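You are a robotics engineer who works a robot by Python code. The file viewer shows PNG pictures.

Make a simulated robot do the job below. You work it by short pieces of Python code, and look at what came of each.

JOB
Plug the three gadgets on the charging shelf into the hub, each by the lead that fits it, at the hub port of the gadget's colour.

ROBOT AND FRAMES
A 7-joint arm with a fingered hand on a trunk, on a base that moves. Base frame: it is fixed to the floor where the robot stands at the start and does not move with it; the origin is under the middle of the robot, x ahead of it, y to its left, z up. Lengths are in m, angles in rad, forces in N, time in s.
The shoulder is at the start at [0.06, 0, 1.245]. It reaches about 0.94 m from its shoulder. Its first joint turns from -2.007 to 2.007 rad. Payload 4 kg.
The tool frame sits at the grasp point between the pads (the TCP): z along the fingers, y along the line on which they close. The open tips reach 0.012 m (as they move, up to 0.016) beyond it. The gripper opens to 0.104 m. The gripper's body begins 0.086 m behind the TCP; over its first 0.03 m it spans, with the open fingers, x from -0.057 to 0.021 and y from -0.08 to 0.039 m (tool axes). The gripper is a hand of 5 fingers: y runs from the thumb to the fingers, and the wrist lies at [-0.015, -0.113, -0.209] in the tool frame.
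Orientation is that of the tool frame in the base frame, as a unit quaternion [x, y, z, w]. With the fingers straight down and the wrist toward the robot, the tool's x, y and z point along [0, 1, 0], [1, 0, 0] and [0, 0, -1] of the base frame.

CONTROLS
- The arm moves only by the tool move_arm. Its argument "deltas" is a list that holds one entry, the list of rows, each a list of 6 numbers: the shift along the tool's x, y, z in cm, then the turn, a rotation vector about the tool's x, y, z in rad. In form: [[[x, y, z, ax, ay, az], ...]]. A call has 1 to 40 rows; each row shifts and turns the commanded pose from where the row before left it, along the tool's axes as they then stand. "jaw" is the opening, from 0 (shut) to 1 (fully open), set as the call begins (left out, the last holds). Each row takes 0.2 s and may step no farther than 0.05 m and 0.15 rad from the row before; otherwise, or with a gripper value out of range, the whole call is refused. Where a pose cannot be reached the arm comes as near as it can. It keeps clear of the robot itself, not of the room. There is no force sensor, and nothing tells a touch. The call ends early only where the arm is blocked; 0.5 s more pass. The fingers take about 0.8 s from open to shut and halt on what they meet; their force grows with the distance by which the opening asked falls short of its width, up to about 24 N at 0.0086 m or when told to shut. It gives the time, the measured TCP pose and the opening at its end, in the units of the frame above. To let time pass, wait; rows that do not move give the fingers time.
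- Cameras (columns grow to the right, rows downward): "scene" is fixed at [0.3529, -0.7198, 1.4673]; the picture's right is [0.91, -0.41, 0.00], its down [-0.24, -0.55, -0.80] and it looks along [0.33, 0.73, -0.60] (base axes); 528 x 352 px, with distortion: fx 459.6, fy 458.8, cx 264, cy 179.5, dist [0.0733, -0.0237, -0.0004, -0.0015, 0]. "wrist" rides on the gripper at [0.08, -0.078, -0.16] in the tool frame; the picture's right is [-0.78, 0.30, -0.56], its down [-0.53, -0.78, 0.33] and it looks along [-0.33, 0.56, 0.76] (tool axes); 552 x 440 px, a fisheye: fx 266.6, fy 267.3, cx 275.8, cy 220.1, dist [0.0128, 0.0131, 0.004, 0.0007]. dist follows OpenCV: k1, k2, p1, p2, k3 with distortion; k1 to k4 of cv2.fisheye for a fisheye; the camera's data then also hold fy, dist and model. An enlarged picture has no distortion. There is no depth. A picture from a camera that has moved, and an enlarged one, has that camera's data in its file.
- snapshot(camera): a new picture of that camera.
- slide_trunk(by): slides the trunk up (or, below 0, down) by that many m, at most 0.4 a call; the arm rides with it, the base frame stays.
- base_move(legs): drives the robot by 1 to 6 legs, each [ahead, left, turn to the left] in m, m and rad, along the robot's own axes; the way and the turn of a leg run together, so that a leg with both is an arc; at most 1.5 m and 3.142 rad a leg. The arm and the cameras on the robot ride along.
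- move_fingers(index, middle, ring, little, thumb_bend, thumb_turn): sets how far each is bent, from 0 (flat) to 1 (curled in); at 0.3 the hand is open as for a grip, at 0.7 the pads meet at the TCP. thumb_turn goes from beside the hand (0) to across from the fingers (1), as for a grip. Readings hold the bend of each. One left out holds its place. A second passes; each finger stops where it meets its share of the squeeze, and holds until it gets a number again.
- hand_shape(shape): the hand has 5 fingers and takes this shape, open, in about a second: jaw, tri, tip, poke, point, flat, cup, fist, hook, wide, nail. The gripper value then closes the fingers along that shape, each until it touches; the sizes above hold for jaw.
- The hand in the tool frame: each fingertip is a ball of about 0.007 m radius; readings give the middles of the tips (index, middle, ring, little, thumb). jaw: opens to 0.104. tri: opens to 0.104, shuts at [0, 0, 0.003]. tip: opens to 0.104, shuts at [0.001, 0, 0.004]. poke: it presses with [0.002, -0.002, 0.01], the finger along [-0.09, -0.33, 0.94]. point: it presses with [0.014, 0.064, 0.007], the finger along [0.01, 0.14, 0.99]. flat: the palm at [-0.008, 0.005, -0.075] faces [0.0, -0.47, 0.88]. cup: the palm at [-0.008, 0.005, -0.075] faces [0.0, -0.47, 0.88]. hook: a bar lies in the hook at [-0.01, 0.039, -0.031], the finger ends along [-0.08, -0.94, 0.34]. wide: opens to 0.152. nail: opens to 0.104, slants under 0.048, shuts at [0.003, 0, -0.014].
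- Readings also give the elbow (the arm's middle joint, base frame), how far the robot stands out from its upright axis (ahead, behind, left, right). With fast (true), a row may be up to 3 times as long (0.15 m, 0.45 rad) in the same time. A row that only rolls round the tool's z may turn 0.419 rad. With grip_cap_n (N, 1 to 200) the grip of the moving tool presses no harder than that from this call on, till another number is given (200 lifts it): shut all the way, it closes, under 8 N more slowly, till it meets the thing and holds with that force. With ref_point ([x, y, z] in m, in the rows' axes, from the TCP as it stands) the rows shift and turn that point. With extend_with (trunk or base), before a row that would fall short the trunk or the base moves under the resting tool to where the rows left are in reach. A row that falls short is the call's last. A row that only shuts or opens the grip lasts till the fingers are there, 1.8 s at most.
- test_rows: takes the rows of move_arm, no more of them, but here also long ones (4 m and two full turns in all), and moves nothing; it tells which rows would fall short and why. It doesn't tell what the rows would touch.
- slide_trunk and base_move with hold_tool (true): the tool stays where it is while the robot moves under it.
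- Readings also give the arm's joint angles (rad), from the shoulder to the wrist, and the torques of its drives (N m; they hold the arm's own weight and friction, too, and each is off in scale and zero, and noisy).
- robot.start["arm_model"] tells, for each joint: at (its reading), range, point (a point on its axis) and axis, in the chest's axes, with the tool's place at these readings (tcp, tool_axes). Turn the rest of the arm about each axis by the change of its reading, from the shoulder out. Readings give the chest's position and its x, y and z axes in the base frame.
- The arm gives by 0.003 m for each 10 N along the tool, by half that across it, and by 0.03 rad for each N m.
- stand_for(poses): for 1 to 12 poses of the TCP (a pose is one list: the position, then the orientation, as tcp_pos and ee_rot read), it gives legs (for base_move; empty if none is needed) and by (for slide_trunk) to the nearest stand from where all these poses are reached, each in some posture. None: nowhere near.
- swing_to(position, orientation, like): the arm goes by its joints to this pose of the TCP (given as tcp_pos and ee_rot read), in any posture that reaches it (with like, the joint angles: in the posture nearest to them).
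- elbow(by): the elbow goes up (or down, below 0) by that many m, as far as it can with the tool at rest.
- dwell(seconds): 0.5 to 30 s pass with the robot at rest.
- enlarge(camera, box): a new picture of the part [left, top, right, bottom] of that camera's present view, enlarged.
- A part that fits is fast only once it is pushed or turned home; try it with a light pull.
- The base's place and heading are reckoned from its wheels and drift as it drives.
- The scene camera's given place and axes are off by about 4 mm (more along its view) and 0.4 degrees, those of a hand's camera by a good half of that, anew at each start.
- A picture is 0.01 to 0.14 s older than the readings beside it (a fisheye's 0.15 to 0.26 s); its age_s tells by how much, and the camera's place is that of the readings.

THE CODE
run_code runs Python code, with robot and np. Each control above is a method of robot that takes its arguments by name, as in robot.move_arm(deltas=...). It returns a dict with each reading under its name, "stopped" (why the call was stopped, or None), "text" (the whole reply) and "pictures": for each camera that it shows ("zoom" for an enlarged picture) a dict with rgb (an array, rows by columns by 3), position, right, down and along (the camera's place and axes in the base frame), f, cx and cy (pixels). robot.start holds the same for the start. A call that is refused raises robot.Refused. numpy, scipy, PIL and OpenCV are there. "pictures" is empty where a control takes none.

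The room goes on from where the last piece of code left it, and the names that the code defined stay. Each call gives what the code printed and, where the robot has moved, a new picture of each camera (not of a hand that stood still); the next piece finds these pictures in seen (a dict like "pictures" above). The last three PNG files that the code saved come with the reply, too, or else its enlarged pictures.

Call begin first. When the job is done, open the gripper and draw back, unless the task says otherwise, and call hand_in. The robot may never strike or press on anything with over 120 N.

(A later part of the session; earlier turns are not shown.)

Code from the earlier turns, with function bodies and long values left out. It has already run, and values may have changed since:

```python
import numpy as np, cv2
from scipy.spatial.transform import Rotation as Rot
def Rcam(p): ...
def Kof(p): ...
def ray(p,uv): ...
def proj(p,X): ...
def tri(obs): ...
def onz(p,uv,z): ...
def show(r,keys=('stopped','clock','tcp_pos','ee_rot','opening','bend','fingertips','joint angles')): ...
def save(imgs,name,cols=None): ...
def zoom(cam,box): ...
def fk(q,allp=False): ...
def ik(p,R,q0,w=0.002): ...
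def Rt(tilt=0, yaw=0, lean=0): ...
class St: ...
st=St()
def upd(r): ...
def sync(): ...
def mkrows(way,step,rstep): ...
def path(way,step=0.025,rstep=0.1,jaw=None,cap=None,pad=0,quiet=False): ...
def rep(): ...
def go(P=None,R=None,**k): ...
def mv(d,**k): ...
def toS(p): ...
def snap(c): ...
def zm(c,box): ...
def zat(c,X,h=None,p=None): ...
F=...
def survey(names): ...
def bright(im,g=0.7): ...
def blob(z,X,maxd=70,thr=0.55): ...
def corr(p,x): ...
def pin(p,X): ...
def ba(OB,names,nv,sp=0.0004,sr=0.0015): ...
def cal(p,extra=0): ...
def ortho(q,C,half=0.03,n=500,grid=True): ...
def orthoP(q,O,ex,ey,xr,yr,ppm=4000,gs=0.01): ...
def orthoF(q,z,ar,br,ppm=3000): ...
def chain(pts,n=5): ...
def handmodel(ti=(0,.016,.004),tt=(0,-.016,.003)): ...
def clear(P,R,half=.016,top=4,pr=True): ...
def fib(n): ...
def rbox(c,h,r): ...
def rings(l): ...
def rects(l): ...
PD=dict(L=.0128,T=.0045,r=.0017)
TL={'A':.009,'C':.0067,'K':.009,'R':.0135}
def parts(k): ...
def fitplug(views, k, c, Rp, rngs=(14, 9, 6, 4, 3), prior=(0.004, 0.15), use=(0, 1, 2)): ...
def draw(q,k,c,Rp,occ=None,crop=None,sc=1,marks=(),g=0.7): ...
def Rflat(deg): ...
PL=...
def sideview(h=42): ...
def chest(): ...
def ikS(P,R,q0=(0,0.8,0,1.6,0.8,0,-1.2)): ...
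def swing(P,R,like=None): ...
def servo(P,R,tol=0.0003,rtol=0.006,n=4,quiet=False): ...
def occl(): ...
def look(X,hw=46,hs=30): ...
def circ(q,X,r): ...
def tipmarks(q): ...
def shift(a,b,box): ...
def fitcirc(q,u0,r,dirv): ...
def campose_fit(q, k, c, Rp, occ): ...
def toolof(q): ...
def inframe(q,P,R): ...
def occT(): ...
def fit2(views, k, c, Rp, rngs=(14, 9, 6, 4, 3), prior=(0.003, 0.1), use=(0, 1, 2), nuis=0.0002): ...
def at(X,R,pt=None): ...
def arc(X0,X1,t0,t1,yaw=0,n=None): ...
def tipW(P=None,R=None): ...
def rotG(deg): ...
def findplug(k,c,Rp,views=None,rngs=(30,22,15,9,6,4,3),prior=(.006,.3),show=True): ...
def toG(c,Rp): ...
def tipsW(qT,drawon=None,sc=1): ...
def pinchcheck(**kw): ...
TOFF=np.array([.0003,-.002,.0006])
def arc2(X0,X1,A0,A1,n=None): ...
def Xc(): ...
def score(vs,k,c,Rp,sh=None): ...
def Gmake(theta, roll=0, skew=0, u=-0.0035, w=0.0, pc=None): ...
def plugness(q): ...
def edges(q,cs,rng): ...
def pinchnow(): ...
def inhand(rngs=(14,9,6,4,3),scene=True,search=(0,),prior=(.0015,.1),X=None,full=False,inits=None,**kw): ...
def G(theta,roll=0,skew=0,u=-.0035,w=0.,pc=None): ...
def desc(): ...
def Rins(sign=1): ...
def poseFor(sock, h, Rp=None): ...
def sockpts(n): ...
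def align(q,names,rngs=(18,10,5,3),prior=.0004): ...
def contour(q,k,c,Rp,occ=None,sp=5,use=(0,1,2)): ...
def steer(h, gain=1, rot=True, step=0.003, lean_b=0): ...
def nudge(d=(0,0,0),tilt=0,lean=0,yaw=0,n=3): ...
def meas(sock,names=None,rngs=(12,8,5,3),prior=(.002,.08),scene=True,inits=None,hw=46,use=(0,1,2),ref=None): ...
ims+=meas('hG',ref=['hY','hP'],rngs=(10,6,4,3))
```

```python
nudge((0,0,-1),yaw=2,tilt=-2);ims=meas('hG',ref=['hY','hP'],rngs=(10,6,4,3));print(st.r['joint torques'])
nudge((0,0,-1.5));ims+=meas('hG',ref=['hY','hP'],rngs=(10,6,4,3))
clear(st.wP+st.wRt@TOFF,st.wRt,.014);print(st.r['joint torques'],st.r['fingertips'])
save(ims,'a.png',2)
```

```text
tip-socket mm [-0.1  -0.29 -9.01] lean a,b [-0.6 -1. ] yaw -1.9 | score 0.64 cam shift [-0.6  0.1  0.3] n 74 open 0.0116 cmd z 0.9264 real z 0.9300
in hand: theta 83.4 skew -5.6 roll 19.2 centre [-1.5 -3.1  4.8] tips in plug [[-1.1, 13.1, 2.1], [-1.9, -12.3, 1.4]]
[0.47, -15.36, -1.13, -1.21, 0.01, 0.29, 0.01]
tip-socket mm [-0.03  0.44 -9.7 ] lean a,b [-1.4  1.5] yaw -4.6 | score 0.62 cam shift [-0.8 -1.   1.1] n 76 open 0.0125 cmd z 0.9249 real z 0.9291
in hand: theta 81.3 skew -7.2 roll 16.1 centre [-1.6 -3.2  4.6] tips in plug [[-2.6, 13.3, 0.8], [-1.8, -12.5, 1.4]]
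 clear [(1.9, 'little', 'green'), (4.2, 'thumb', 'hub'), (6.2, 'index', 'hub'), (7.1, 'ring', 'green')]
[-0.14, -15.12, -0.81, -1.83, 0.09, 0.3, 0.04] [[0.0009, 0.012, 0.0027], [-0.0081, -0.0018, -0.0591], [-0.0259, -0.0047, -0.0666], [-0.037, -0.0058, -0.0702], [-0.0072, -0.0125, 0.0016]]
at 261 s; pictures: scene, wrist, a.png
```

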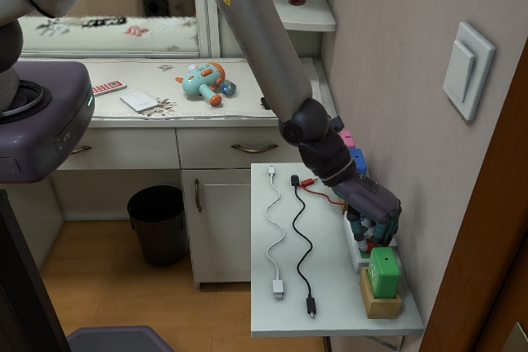

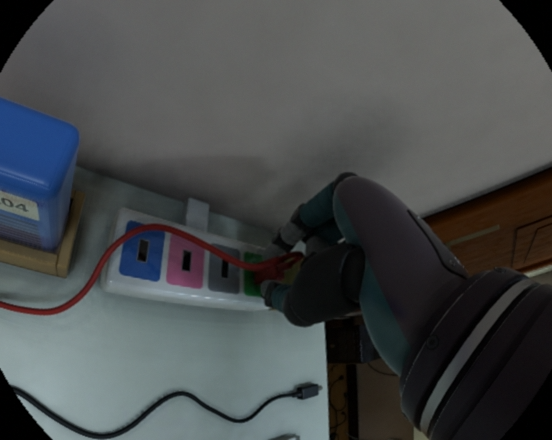

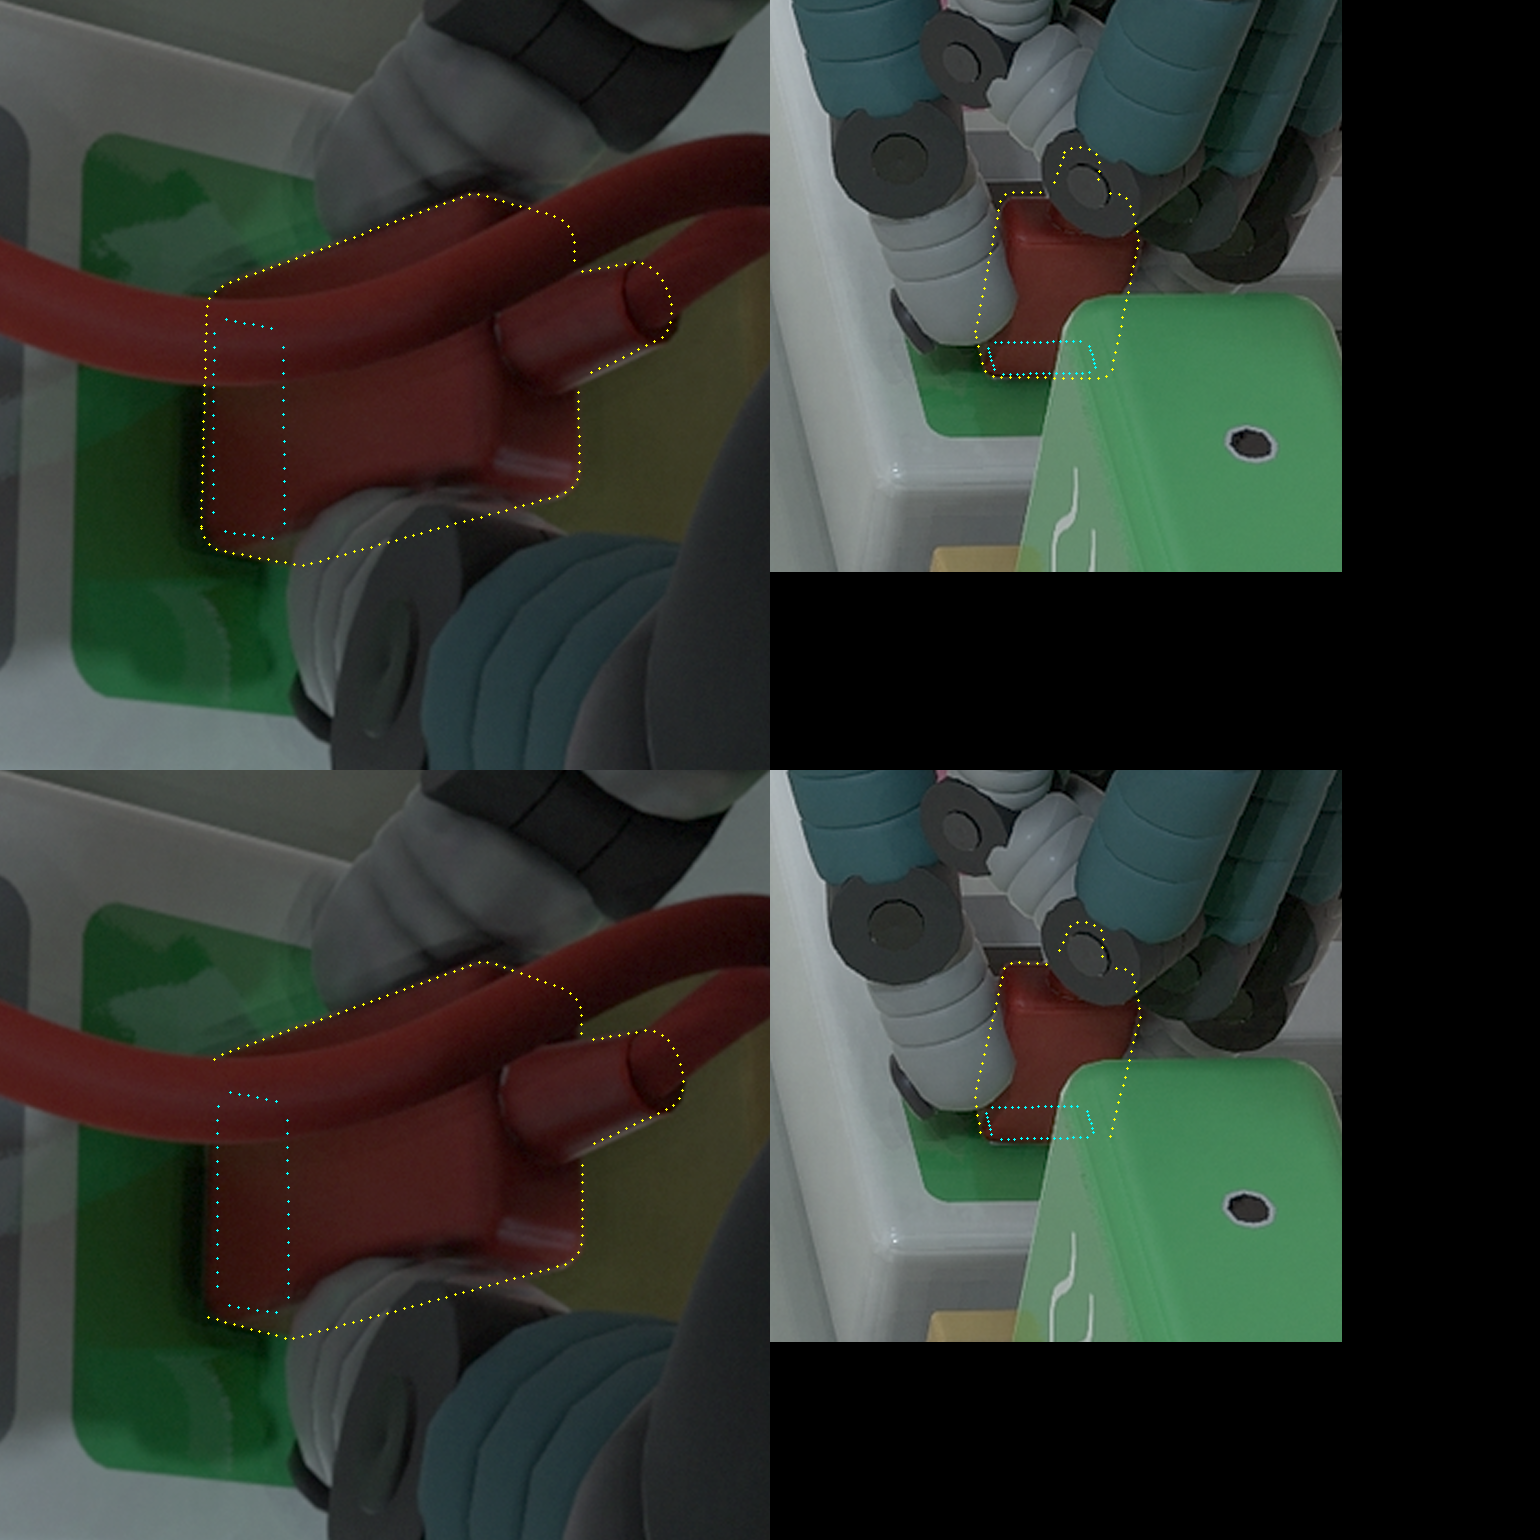

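```python
st.zmin=F['hG'][2]-.001
nudge((0,0,4.5),n=5);ims=meas('hG',ref=['hY','hP'],rngs=(10,6,4,3));print(st.r['joint torques'])
nudge((0,0,1.5));ims+=meas('hG',ref=['hY','hP'],rngs=(10,6,4,3));print(st.r['joint torques'])
save(ims,'a.png',2)
```

```text
tip-socket mm [-0.01 -0.28 -9.12] lean a,b [-0.2 -1.3] yaw -3.4 | score 0.60 cam shift [-1.2 -0.2  0.4] n 72 open 0.0127 cmd z 0.9294 real z 0.9304
in hand: theta 83.4 skew -5.0 roll 17.8 centre [-1.3 -3.   5.3] tips in plug [[-1.1, 12.7, 2.0], [-1.9, -12.1, 1.3]]
[0.18, -19.02, -1.41, -2.08, 0.06, -0.17, 0.02]
tip-socket mm [-0.03 -0.24 -9.16] lean a,b [-0.2 -1.3] yaw -4.4 | score 0.62 cam shift [-0.8 -0.8  0.9] n 72 open 0.0126 cmd z 0.9309 real z 0.9309
in hand: theta 83.5 skew -4.9 roll 16.7 centre [-1.  -3.   5.8] tips in plug [[-1.6, 12.6, 1.9], [-2.4, -13.2, 0.5]]
[0.49, -20.26, -2.34, -3.18, 0.13, -0.66, 0.04]
at 264 s; pictures: scene, wrist, a.png
```

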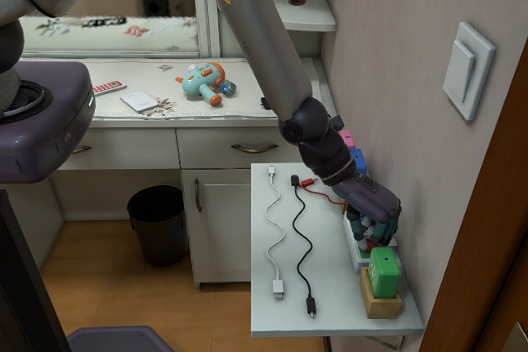

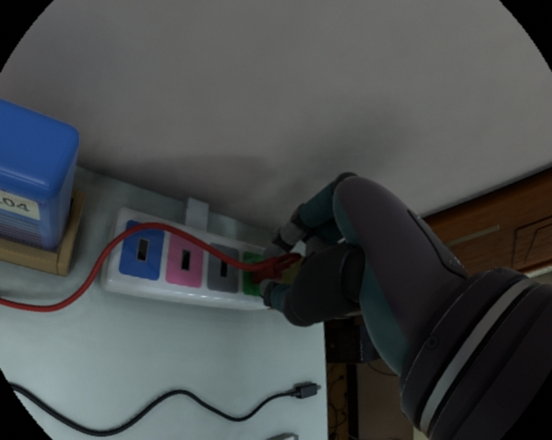

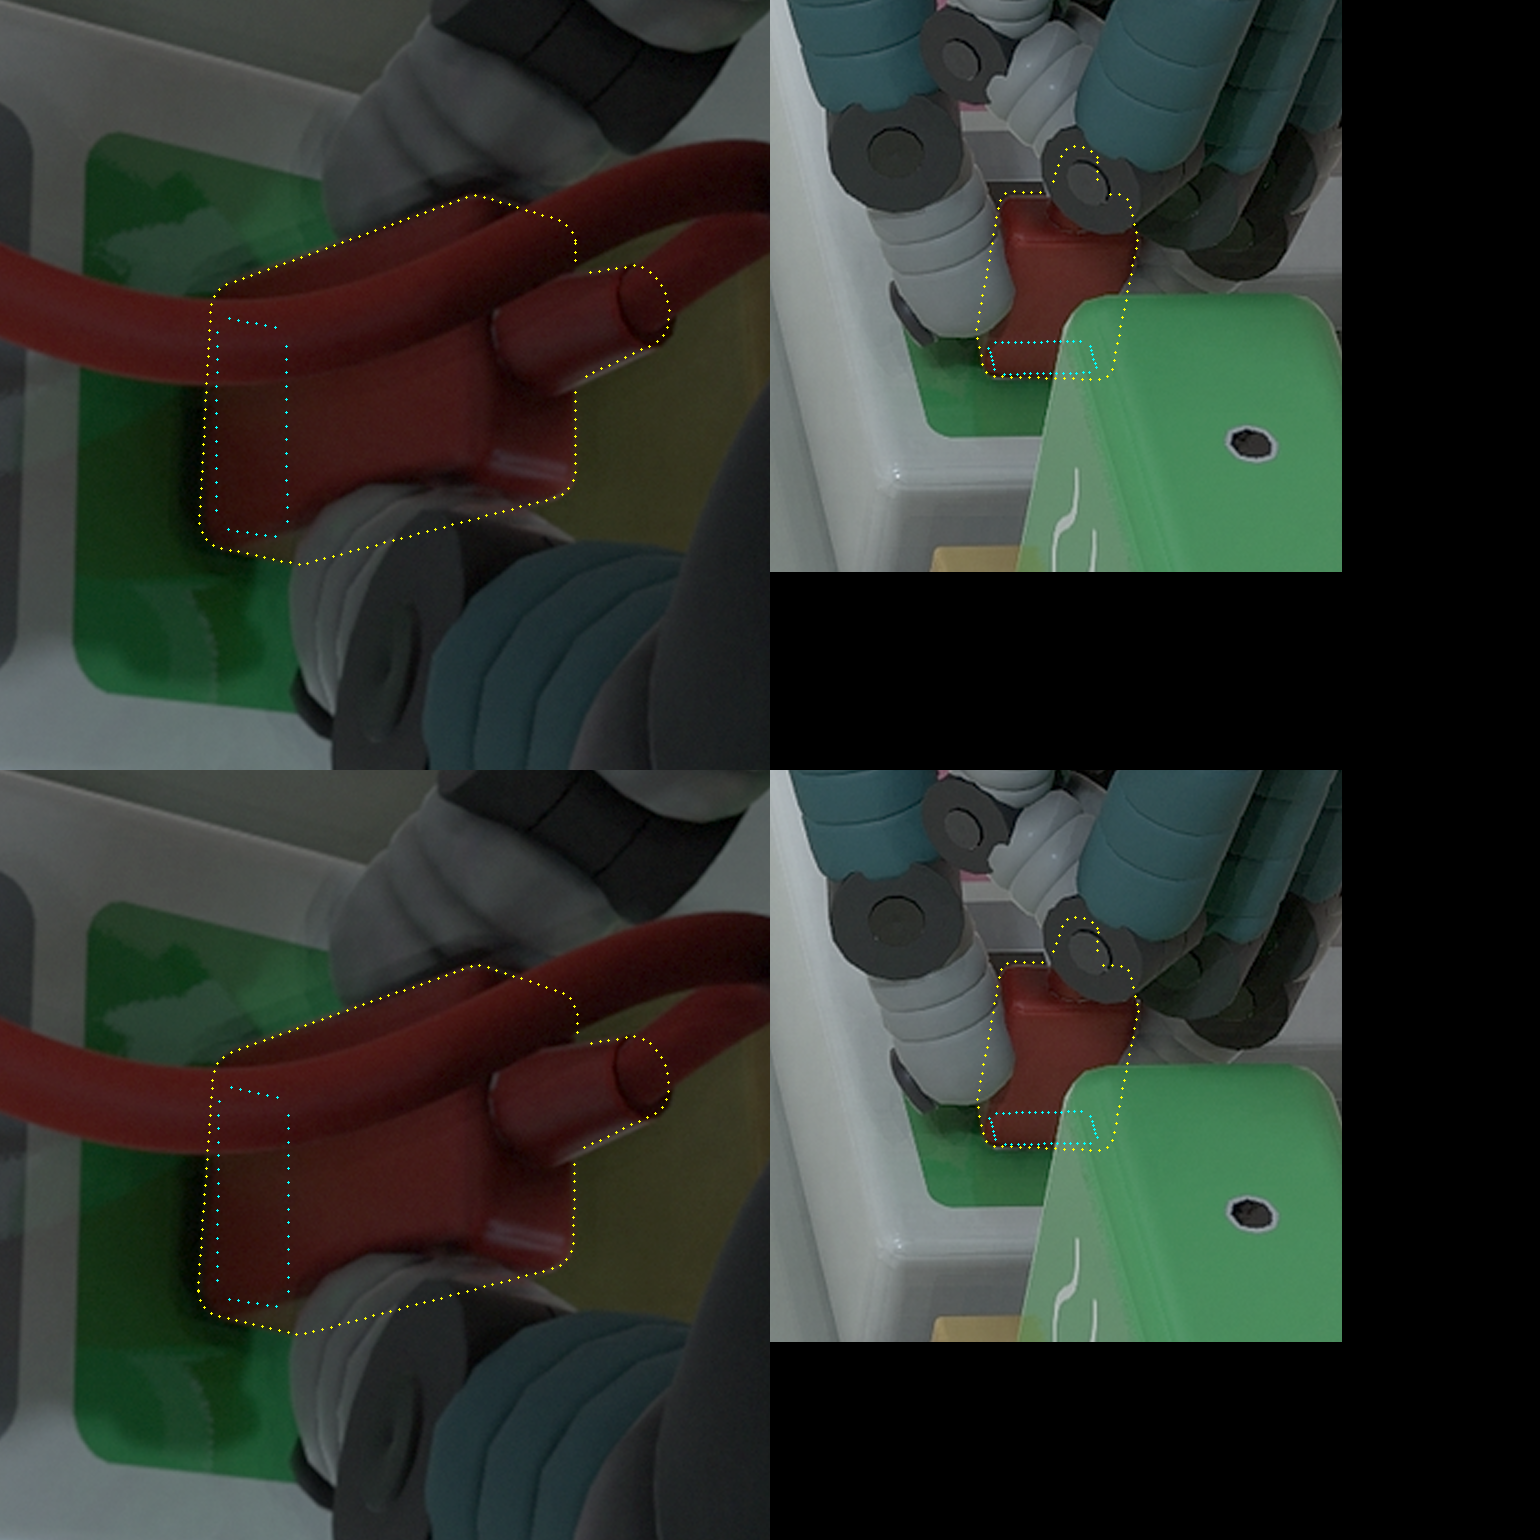

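```python
st.zmin=None
nudge((0,0,-1));go(jaw=.27,pad=3,quiet=True)
mv([0,0,.03],step=.006,quiet=True);mv([0,0,.04],step=.01,quiet=True)
go([0.68,0.13,1.08],Rt(0));robot.dwell(seconds=1)
def overview():
    z=zm('scene',[230,140,440,340]);pw=cal(snap('wrist'));z2=bright(z['rgb']);o=orthoF(pw,0.884,(0.58,0.82),(-0.13,0.33))
    save([o],'o1.png');save([cv2.resize(z2,None,fx=2,fy=2,interpolation=cv2.INTER_CUBIC)],'o2.png')
overview()
```

```text
P [0.6805 0.1308 1.0809] err mm [0.5 0.8 0.9] rot deg [-0.13  0.22 -0.26] open 0.0283 q [-0.065, 0.389, -0.051, 2.105, 0.353, 0.003, -0.325]
at 272 s; pictures: scene, wrist, o1.png, o2.png
```

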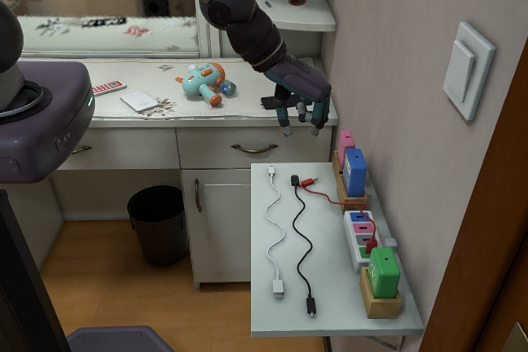

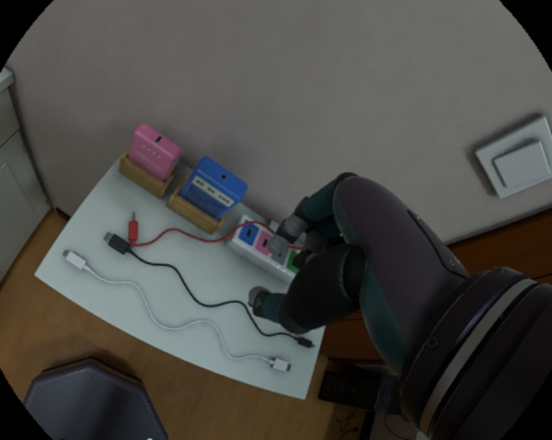

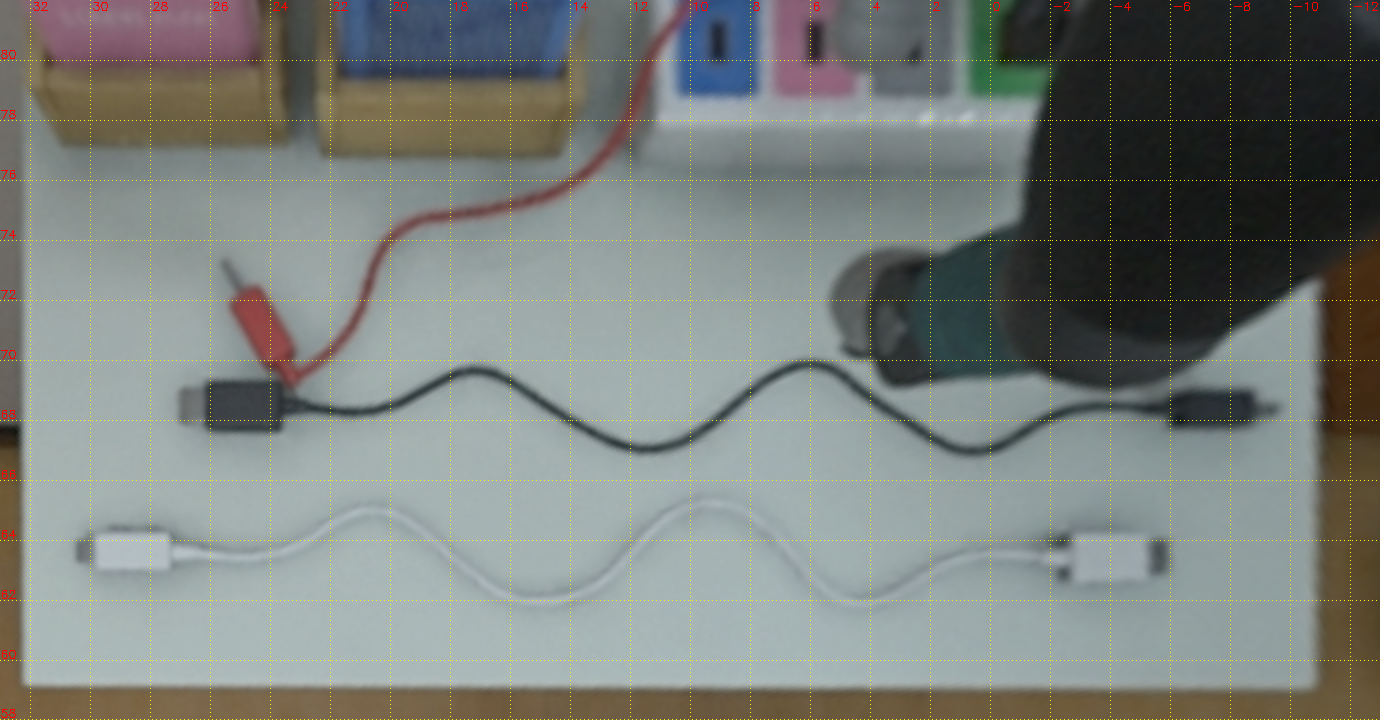

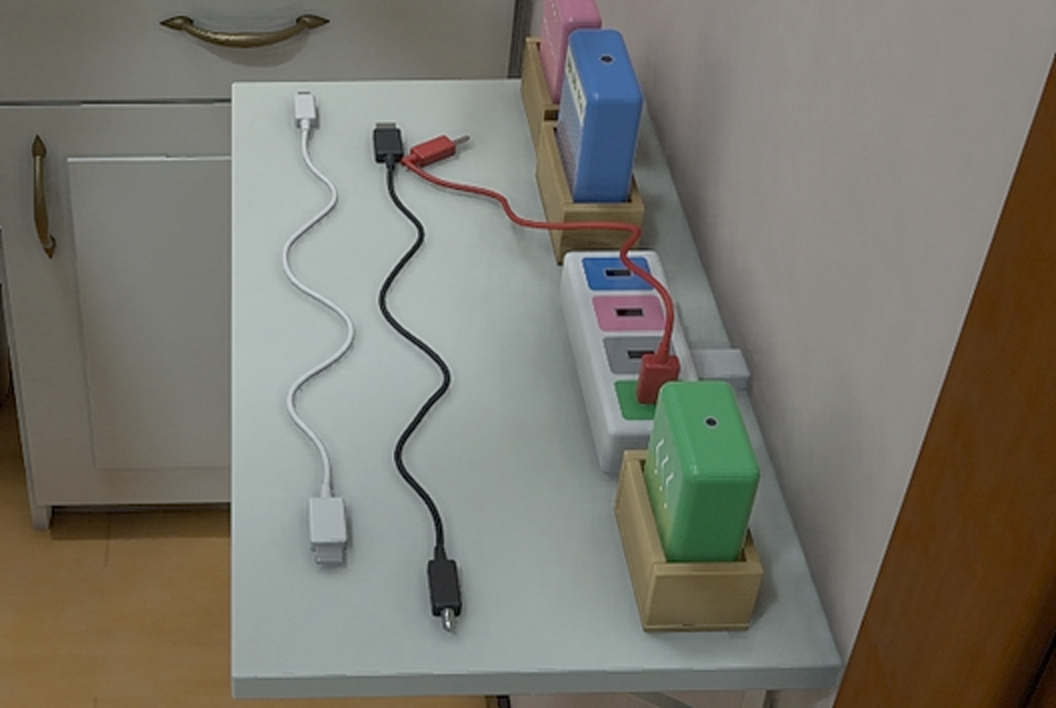

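```python
st.col='red';st.k='R'
c,Rp,ims=findplug('R',np.array([.714,.242,.8845]),Rflat(30));PL['rB']=(c,Rp)
yaw=Rot.from_matrix(Rp).as_euler('ZYX',degrees=True)[0]-90
Rg=Rt(35,yaw);Xg=c+Rp@[-.002,0,0];Xg[2]=.8868;Pg=at(Xg,Rg);clear(Pg,Rg,.019,6);print(yaw,ikS(Pg,Rg,st.r['joint angles']))
save(ims,'a.png')
```

```text
plug [0.7111 0.2417 0.8836] yaw,pitch,roll [29.5 -0.5  0.3] fit 0.22 [array([-0.3, -0. , -0.1]), array([0., 0., 0.])]
 clear [(-1.4, 'index', 'shelf'), (-0.9, 'thumb', 'shelf'), (10.9, 'little', 'shelf'), (10.9, 'ring', 'shelf'), (15.8, 'mid', 'shelf'), (40.4, 'palm', 'shelf')]
-60.47135182163376 (array([-0.4731,  1.1158,  0.0057,  1.9143,  0.9621, -0.7941,  0.7375]), np.float64(3.3554701104141776e-06), array([0.5033, 0.2525, 1.3998]))
at 273 s; pictures: scene, wrist, a.png
```

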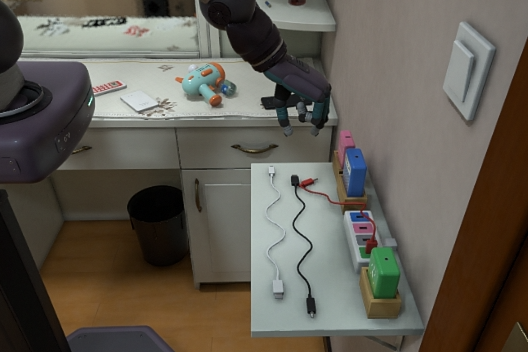

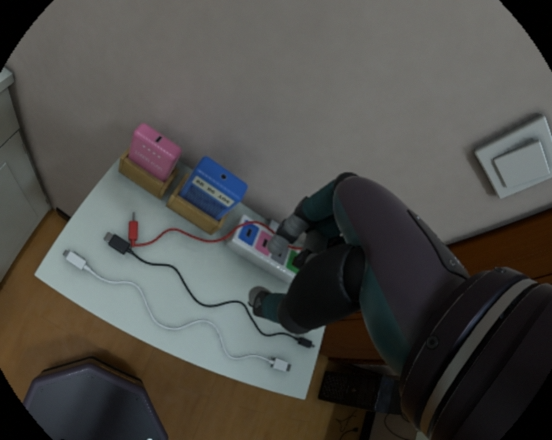

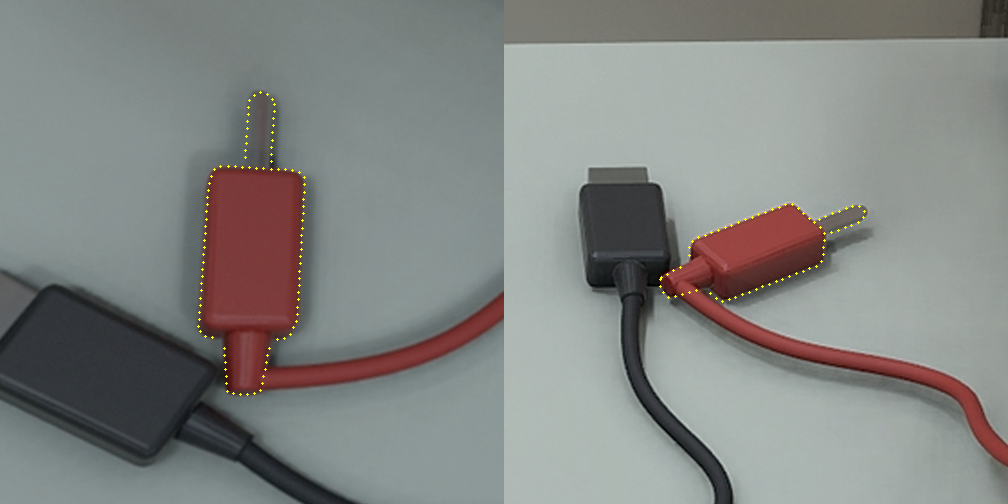

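```python
Rg=Rt(38,yaw);Pg=at(Xg,Rg)
go(Pg+[-.02,0,.13],Rg,jaw=.22);go(Pg+[0,0,.04],Rg,step=.015,quiet=True);go(Pg+[0,0,.012],Rg,step=.006)
upd(robot.dwell(seconds=.5));toG(c,Rp);m,ims=pinchcheck(prior=(.003,.05));print(m)
save(ims,'a.png')
```

```text
P [0.6897 0.2401 1.0171] err mm [ 1.9  2.1 -1.8] rot deg [-0.07  0.25 -0.07] open 0.0255 q [-0.297, 0.724, 0.236, 2.142, 1.098, -0.852, 0.489]
P [0.7092 0.2377 0.9008] err mm [ 1.4 -0.3 -0.1] rot deg [-0.07  0.25 -0.07] open 0.0255 q [-0.297, 1.107, 0.19, 1.953, 0.883, -0.951, 0.686]
in hand: theta 37.9 skew -0.5 roll -0.2 centre [-5.8 -4.1 16.8] tips in plug [[-2.0, -20.8, 13.5], [-3.4, 17.0, 14.2]]
  score 0.83 shift [array([-0.1, -0.1, -0. ])] t 280.8
 tips tool [[-0.0, 15.8, 5.0], [0.4, -21.1, 3.6]] in plug [[-2.9, -19.9, 12.8], [-3.1, 17.0, 14.3]]
[-0.003  -0.0015  0.0136]
at 281 s; pictures: scene, wrist, a.png
```

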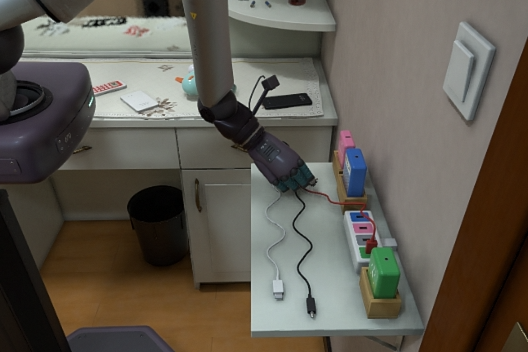

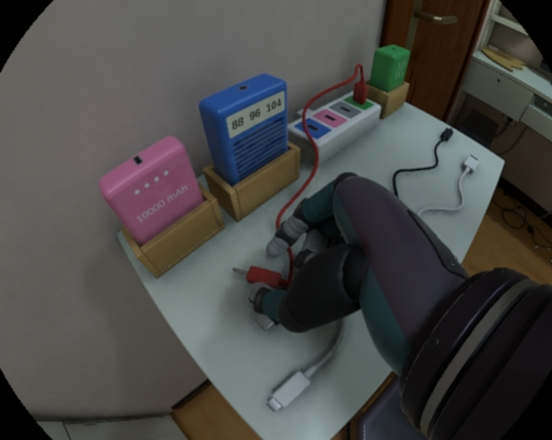

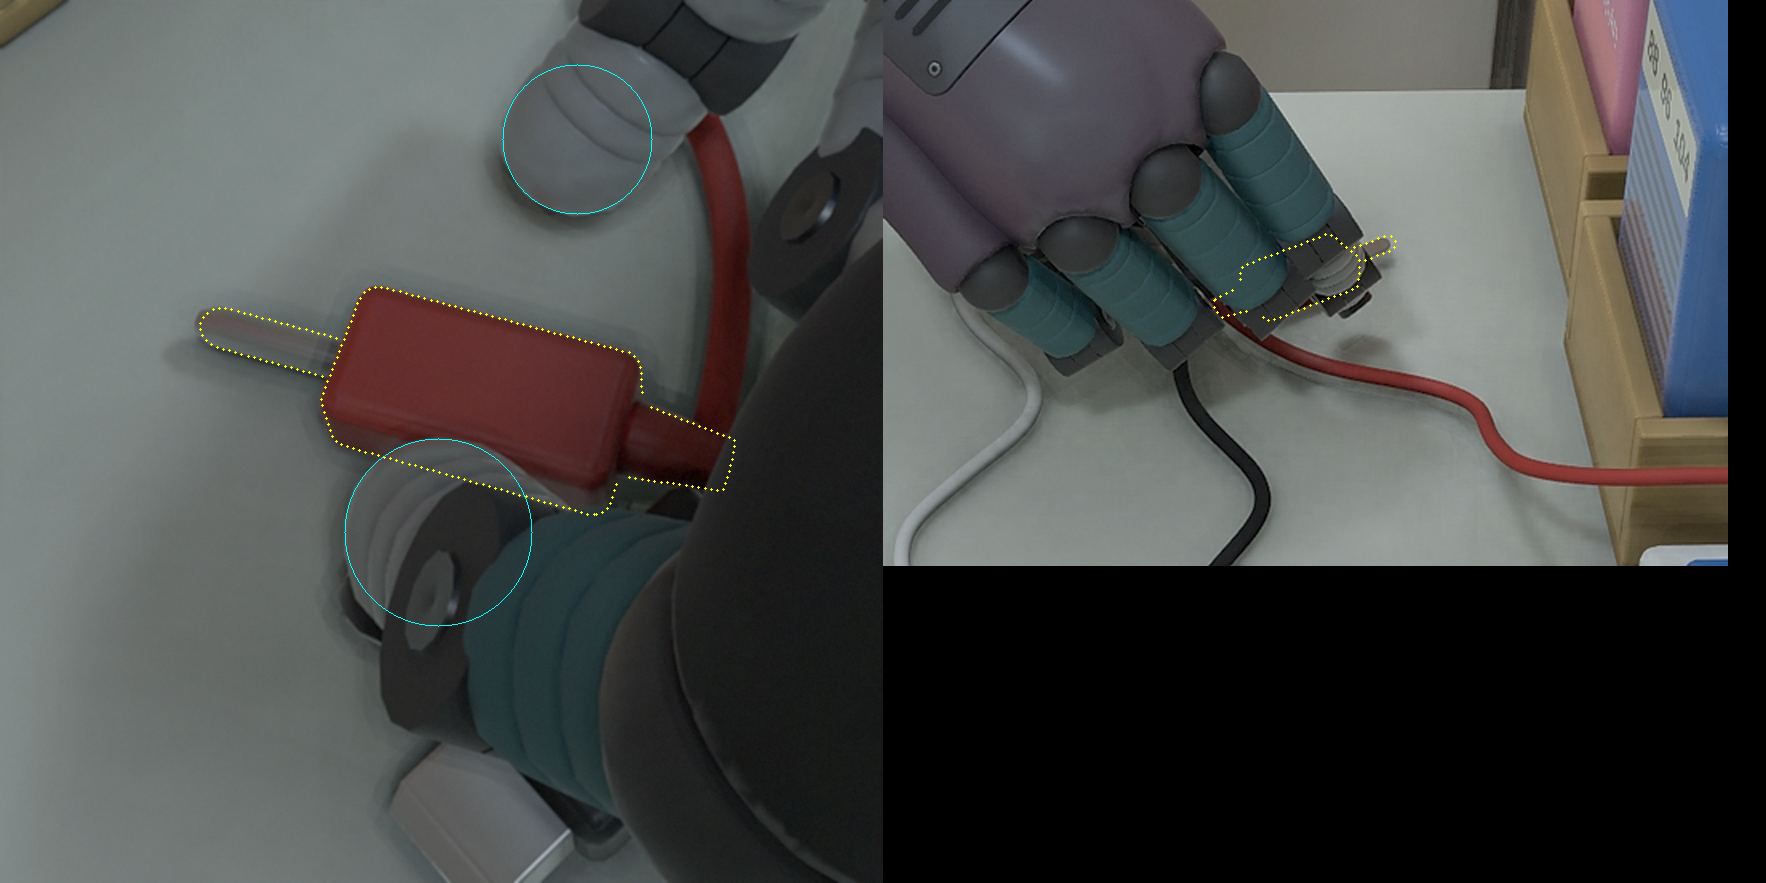

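```python
def tipshift_ref():
    upd(robot.dwell(seconds=.5));q=cal(zm('wrist',[215,222,307,314]));P,R=toolof(q);T=tipsW(inframe(q,P,R));u=pin(inframe(q,P,R),T);return q,u.round().astype(int)
def descend(nmax,stop=3.0,dz=.001):
    q0,u=tipshift_ref();bi=(u[0,0]-15,max(0,u[0,1]-90),u[0,0]+70,u[0,1]+15);bt=(u[1,0]-35,u[1,1]-30,u[1,0]+50,min(550,u[1,1]+70))
    for i in range(nmax):
        mv([0,0,-dz],quiet=True);upd(robot.dwell(seconds=.5));q=zm('wrist',[215,222,307,314]);a=shift(q0['rgb'],q['rgb'],bi);b=shift(q0['rgb'],q['rgb'],bt);print(i,'index',a.round(1),'thumb',b.round(1),round(st.P[2],4))
        if min(np.linalg.norm(a),np.linalg.norm(b))>stop or max(np.linalg.norm(a),np.linalg.norm(b))>4*stop: break
d=st.R@st.gR@(np.array([-.0025,0,.0055])-m);mv(d,step=.003,quiet=True);st.gc=st.gc-st.R.T@d
descend(6)
toG(c,Rp);m,ims=pinchcheck(prior=(.003,.05));print(m)
save(ims,'a.png')
```

```text
0 index [-0. -0.] thumb [0.4 0.4] 0.8922
1 index [-2.1  3.9] thumb [-1.2 -3.3] 0.891
in hand: theta 26.4 skew 0.4 roll -8.6 centre [-1.3 -0.4 11.1] tips in plug [[-1.8, -17.0, 4.1], [-1.2, 20.5, 11.0]]
  score 0.32 shift [array([ 0. , -0.1, -0.1])] t 284.5
 tips tool [[-0.2, 14.6, 4.9], [1.1, -20.5, 2.9]] in plug [[-1.6, -15.8, 3.7], [-1.6, 18.6, 11.3]]
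[-0.0016  0.0014  0.0075]
at 284 s; pictures: scene, wrist, a.png
```

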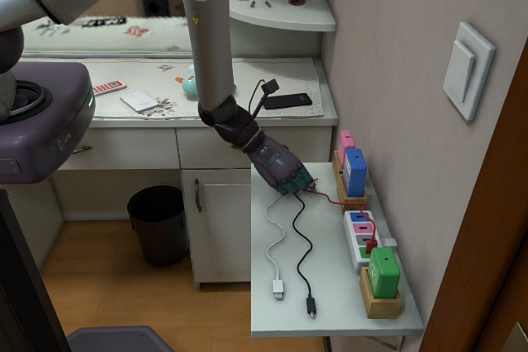

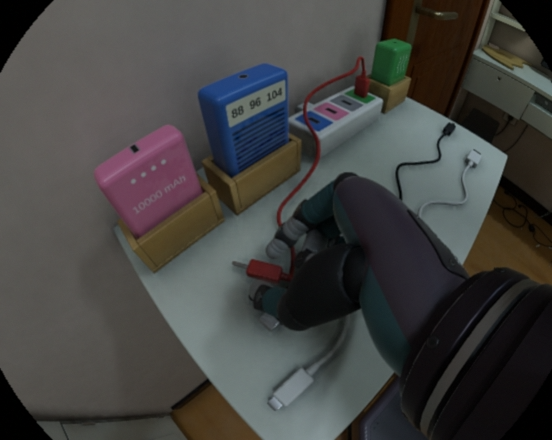

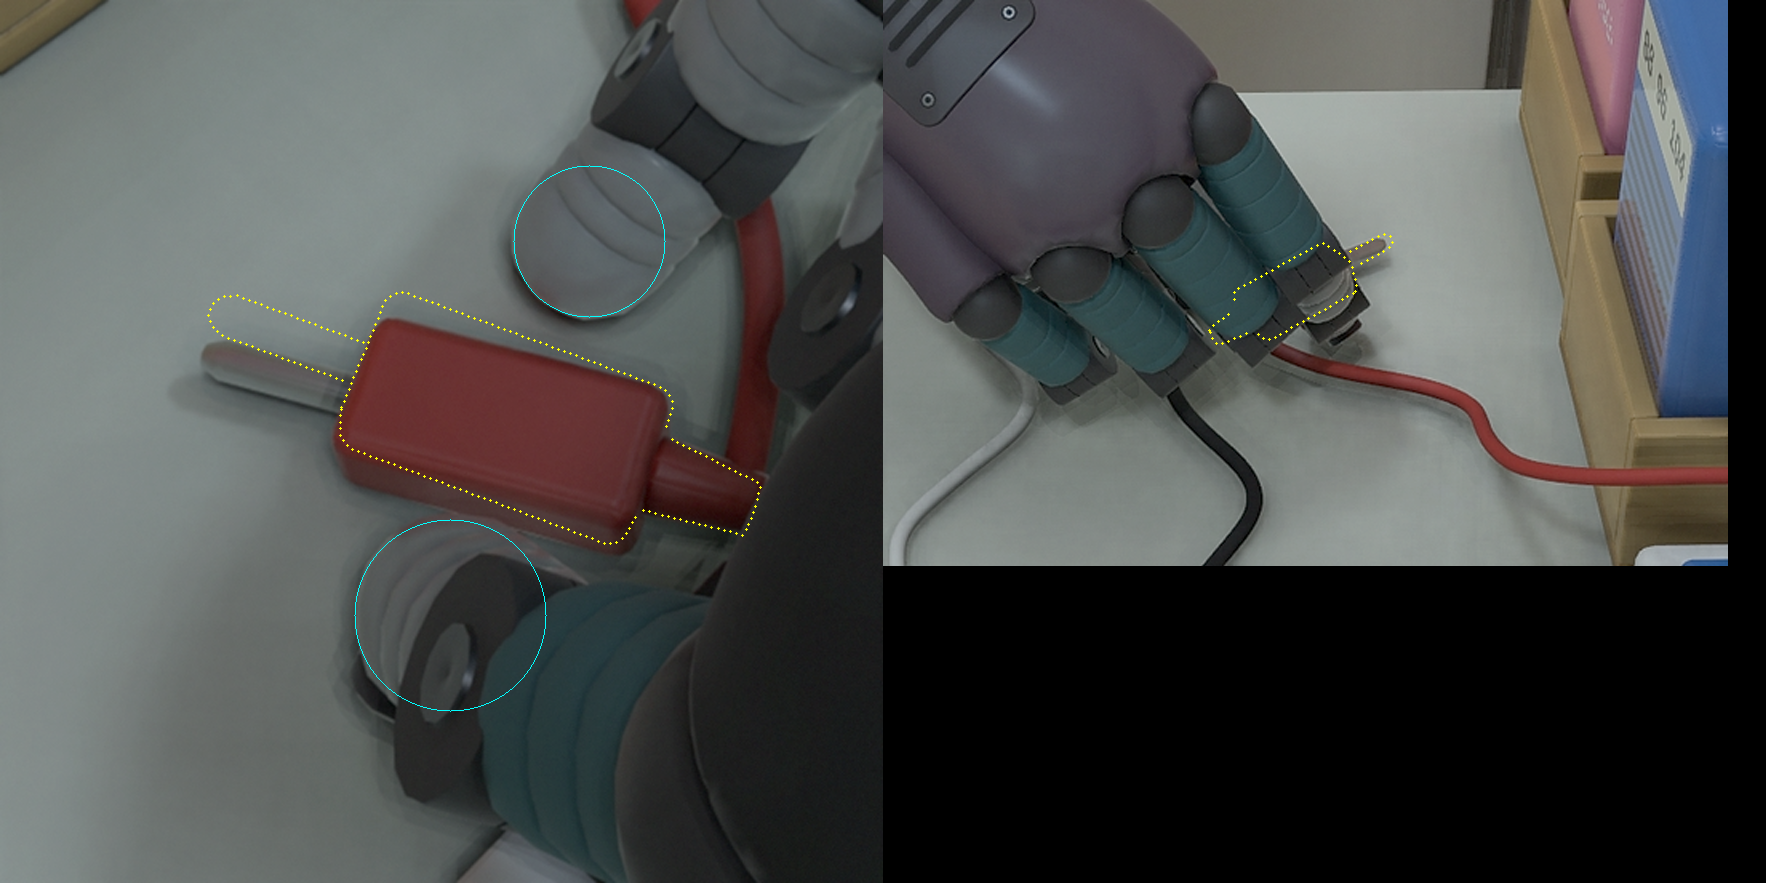

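```python
descend(3,stop=5)
def pinchcheck(**kw):
    inhand(**kw);ims=[draw(q,st.k,st.gc+s,st.gR,None,sc=1.55) for (q,o,_),s in zip(st.vs,st.sh)]
    T=tipsW(st.vs[0][0],ims[0],1.55);tp=(T-st.gc)@st.gR;print(' tips tool',(1000*T).round(1).tolist(),'in plug',(1000*tp).round(1).tolist());return tp.mean(0),ims
toG(c,Rp);m,ims=pinchcheck(prior=(.003,.02),rngs=(30,20,12,7,4,3));print(m)
save(ims,'a.png')
```

```text
0 index [-5.1  8.1] thumb [ 2.9 10.3] 0.8923
in hand: theta 36.9 skew -0.9 roll 0.4 centre [-1.2 -2.1 10.6] tips in plug [[-2.5, -17.7, 4.8], [-1.4, 20.2, 6.2]]
  score 0.89 shift [array([-0. , -0.1, -0.1])] t 286.8
 tips tool [[-0.7, 16.1, 5.0], [0.8, -21.5, 4.1]] in plug [[-3.2, -18.1, 4.9], [-2.0, 19.5, 6.3]]
[-0.0026  0.0007  0.0056]
at 287 s; pictures: scene, wrist, a.png
```

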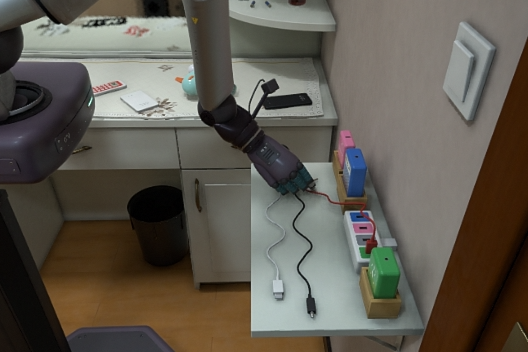

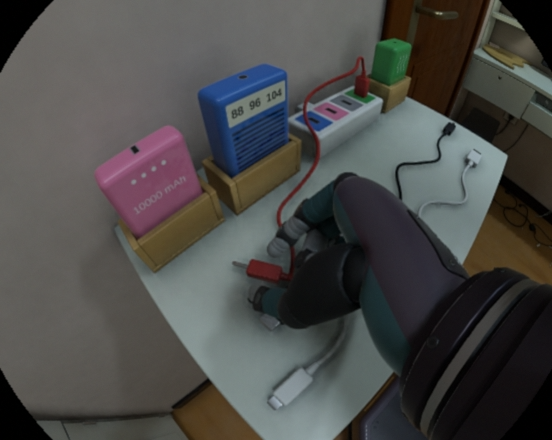

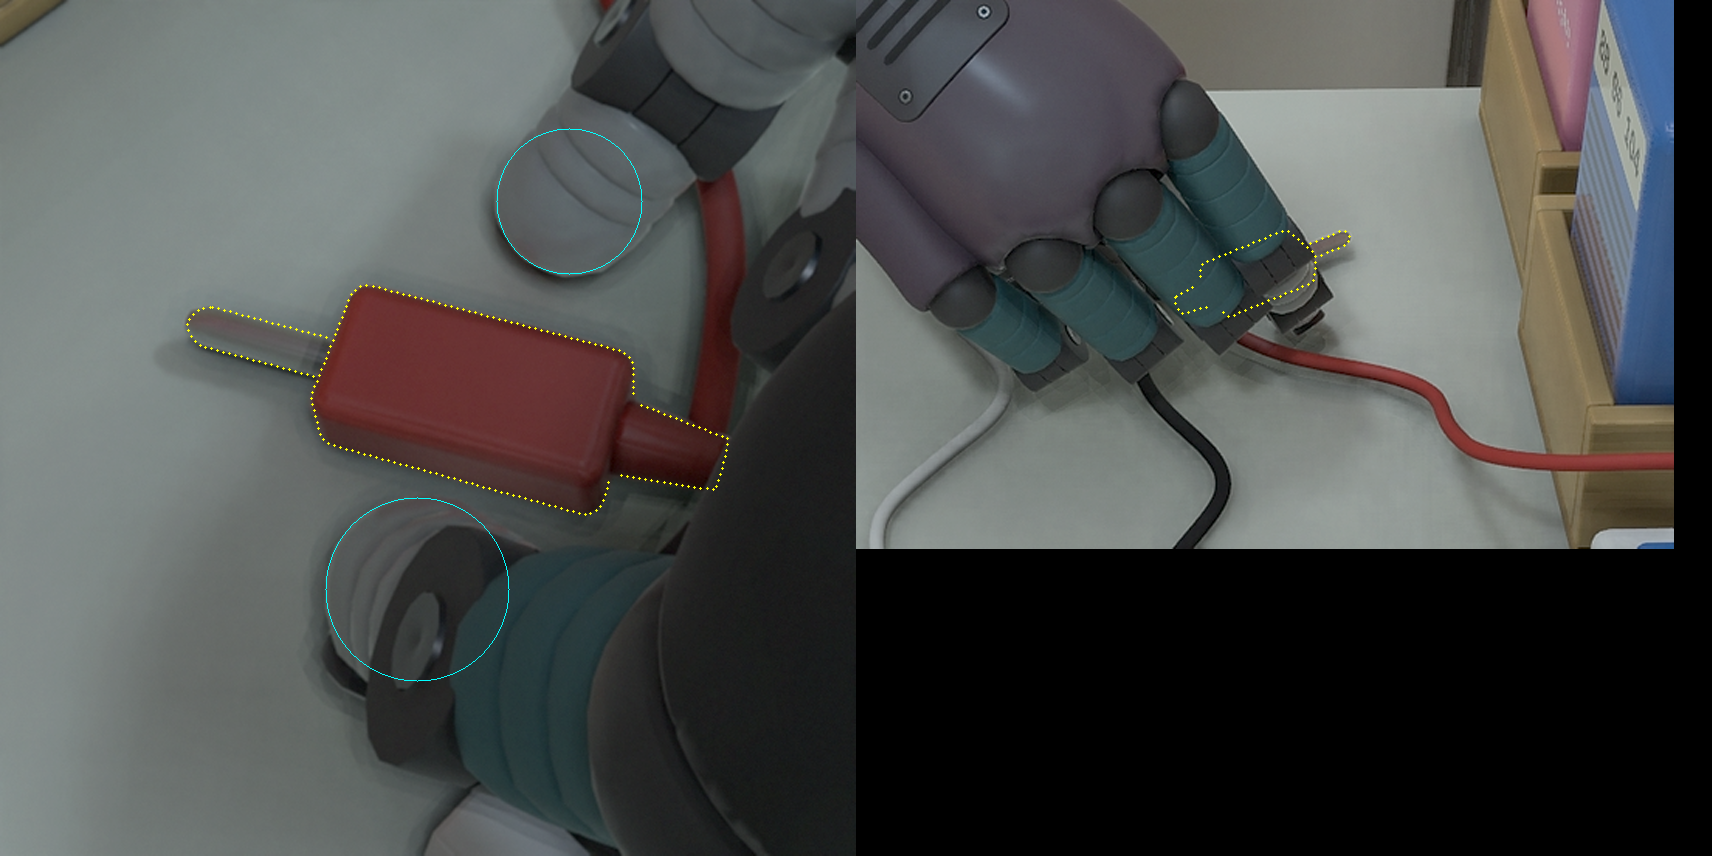

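```python
rep();print(st.cP,st.r['joint torques'],st.r['fingertips'])
clear(st.P+st.R@TOFF,st.R,.019,6)
z=zat('scene',[.69,.22,.885],24);z2=zm('wrist',[225,265,305,345])
save([cv2.resize(bright(z['rgb']),None,fx=1.8,fy=1.8,interpolation=cv2.INTER_CUBIC),cv2.resize(bright(z2['rgb'],.55),None,fx=1.4,fy=1.4,interpolation=cv2.INTER_CUBIC)],'a.png')
```

```text
P [0.7082 0.2389 0.8922] err mm [ 0.6 -0.6  2.4] rot deg [0.23 0.12 0.01] open 0.0213 q [-0.297, 1.133, 0.19, 1.936, 0.873, -0.955, 0.698]
[0.7075 0.2395 0.8898] [0.57, -15.7, 0.25, -0.09, -0.12, 0.18, -0.3] [[-0.0005, 0.0177, 0.0049], [-0.0091, -0.0045, -0.0473], [-0.0257, -0.0074, -0.0549], [-0.0361, -0.0081, -0.0623], [0.0009, -0.0202, 0.0039]]
 clear [(1.5, 'index', 'shelf'), (2.1, 'thumb', 'shelf'), (10.4, 'little', 'shelf'), (11.3, 'ring', 'shelf'), (17.0, 'mid', 'shelf'), (38.7, 'palm', 'shelf')]
at 287 s; pictures: a.png
```

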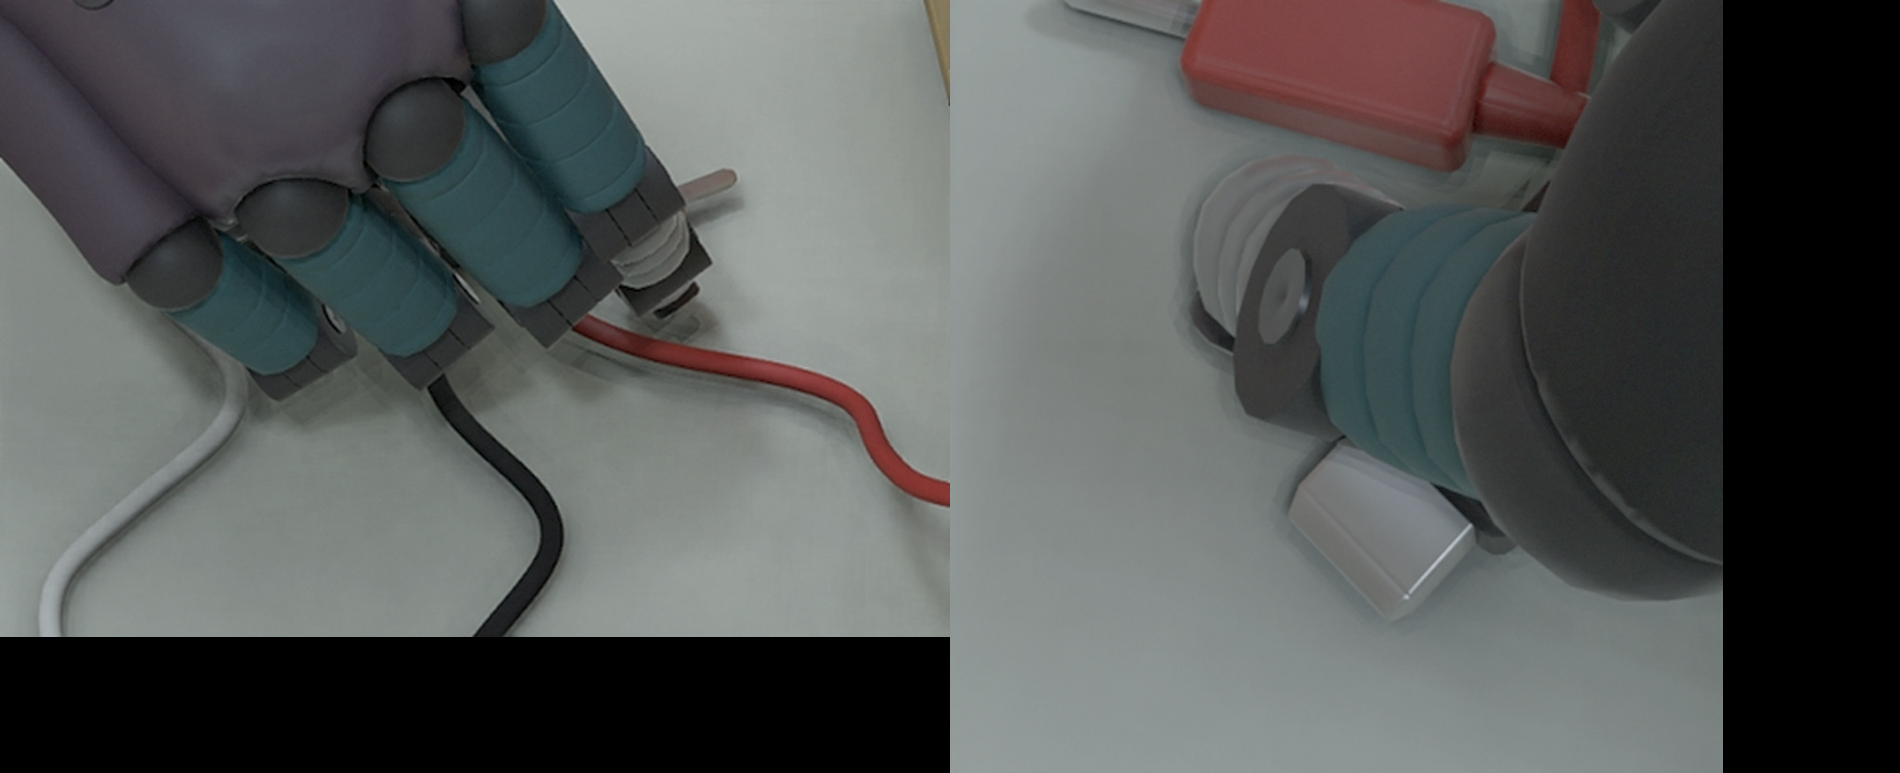

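```python
mv([0,0,.001],quiet=True);go(jaw=0,cap=5,pad=4,quiet=True);print(st.r['opening'],st.r['fingertips'])
m,ims=pinchcheck(prior=(.002,.05));
mv([0,0,.006],step=.002,quiet=True);m,im2=pinchcheck(prior=(.002,.1),rngs=(20,12,7,4,3));print(st.r['opening'])
save(ims+im2,'a.png',2)
```

```text
0.0094 [[0.0016, 0.0111, 0.0036], [-0.0082, -0.0027, -0.0553], [-0.0253, -0.0062, -0.0634], [-0.036, -0.0054, -0.0692], [0.0013, -0.0121, 0.0027]]
in hand: theta 35.4 skew -1.4 roll -0.3 centre [-0.6 -3.   9.9] tips in plug [[-1.6, -12.1, 6.0], [-1.7, 11.2, 6.7]]
  score 0.87 shift [array([-0.2, -0.1, -0.1])] t 290.0
 tips tool [[1.2, 8.1, 4.4], [1.5, -15.0, 3.6]] in plug [[-2.0, -11.0, 5.5], [-1.6, 12.0, 6.4]]
in hand: theta 35.0 skew -5.3 roll -1.0 centre [-1.5 -2.4 11.7] tips in plug [[-2.5, -11.5, 7.9], [-1.5, 12.2, 7.9]]
  score 0.84 shift [array([-0., -0., -0.])] t 291.5
 tips tool [[1.5, 8.0, 4.6], [0.5, -15.2, 4.0]] in plug [[-2.6, -10.4, 7.4], [-1.5, 12.8, 7.6]]
0.0084
at 291 s; pictures: scene, wrist, a.png
```

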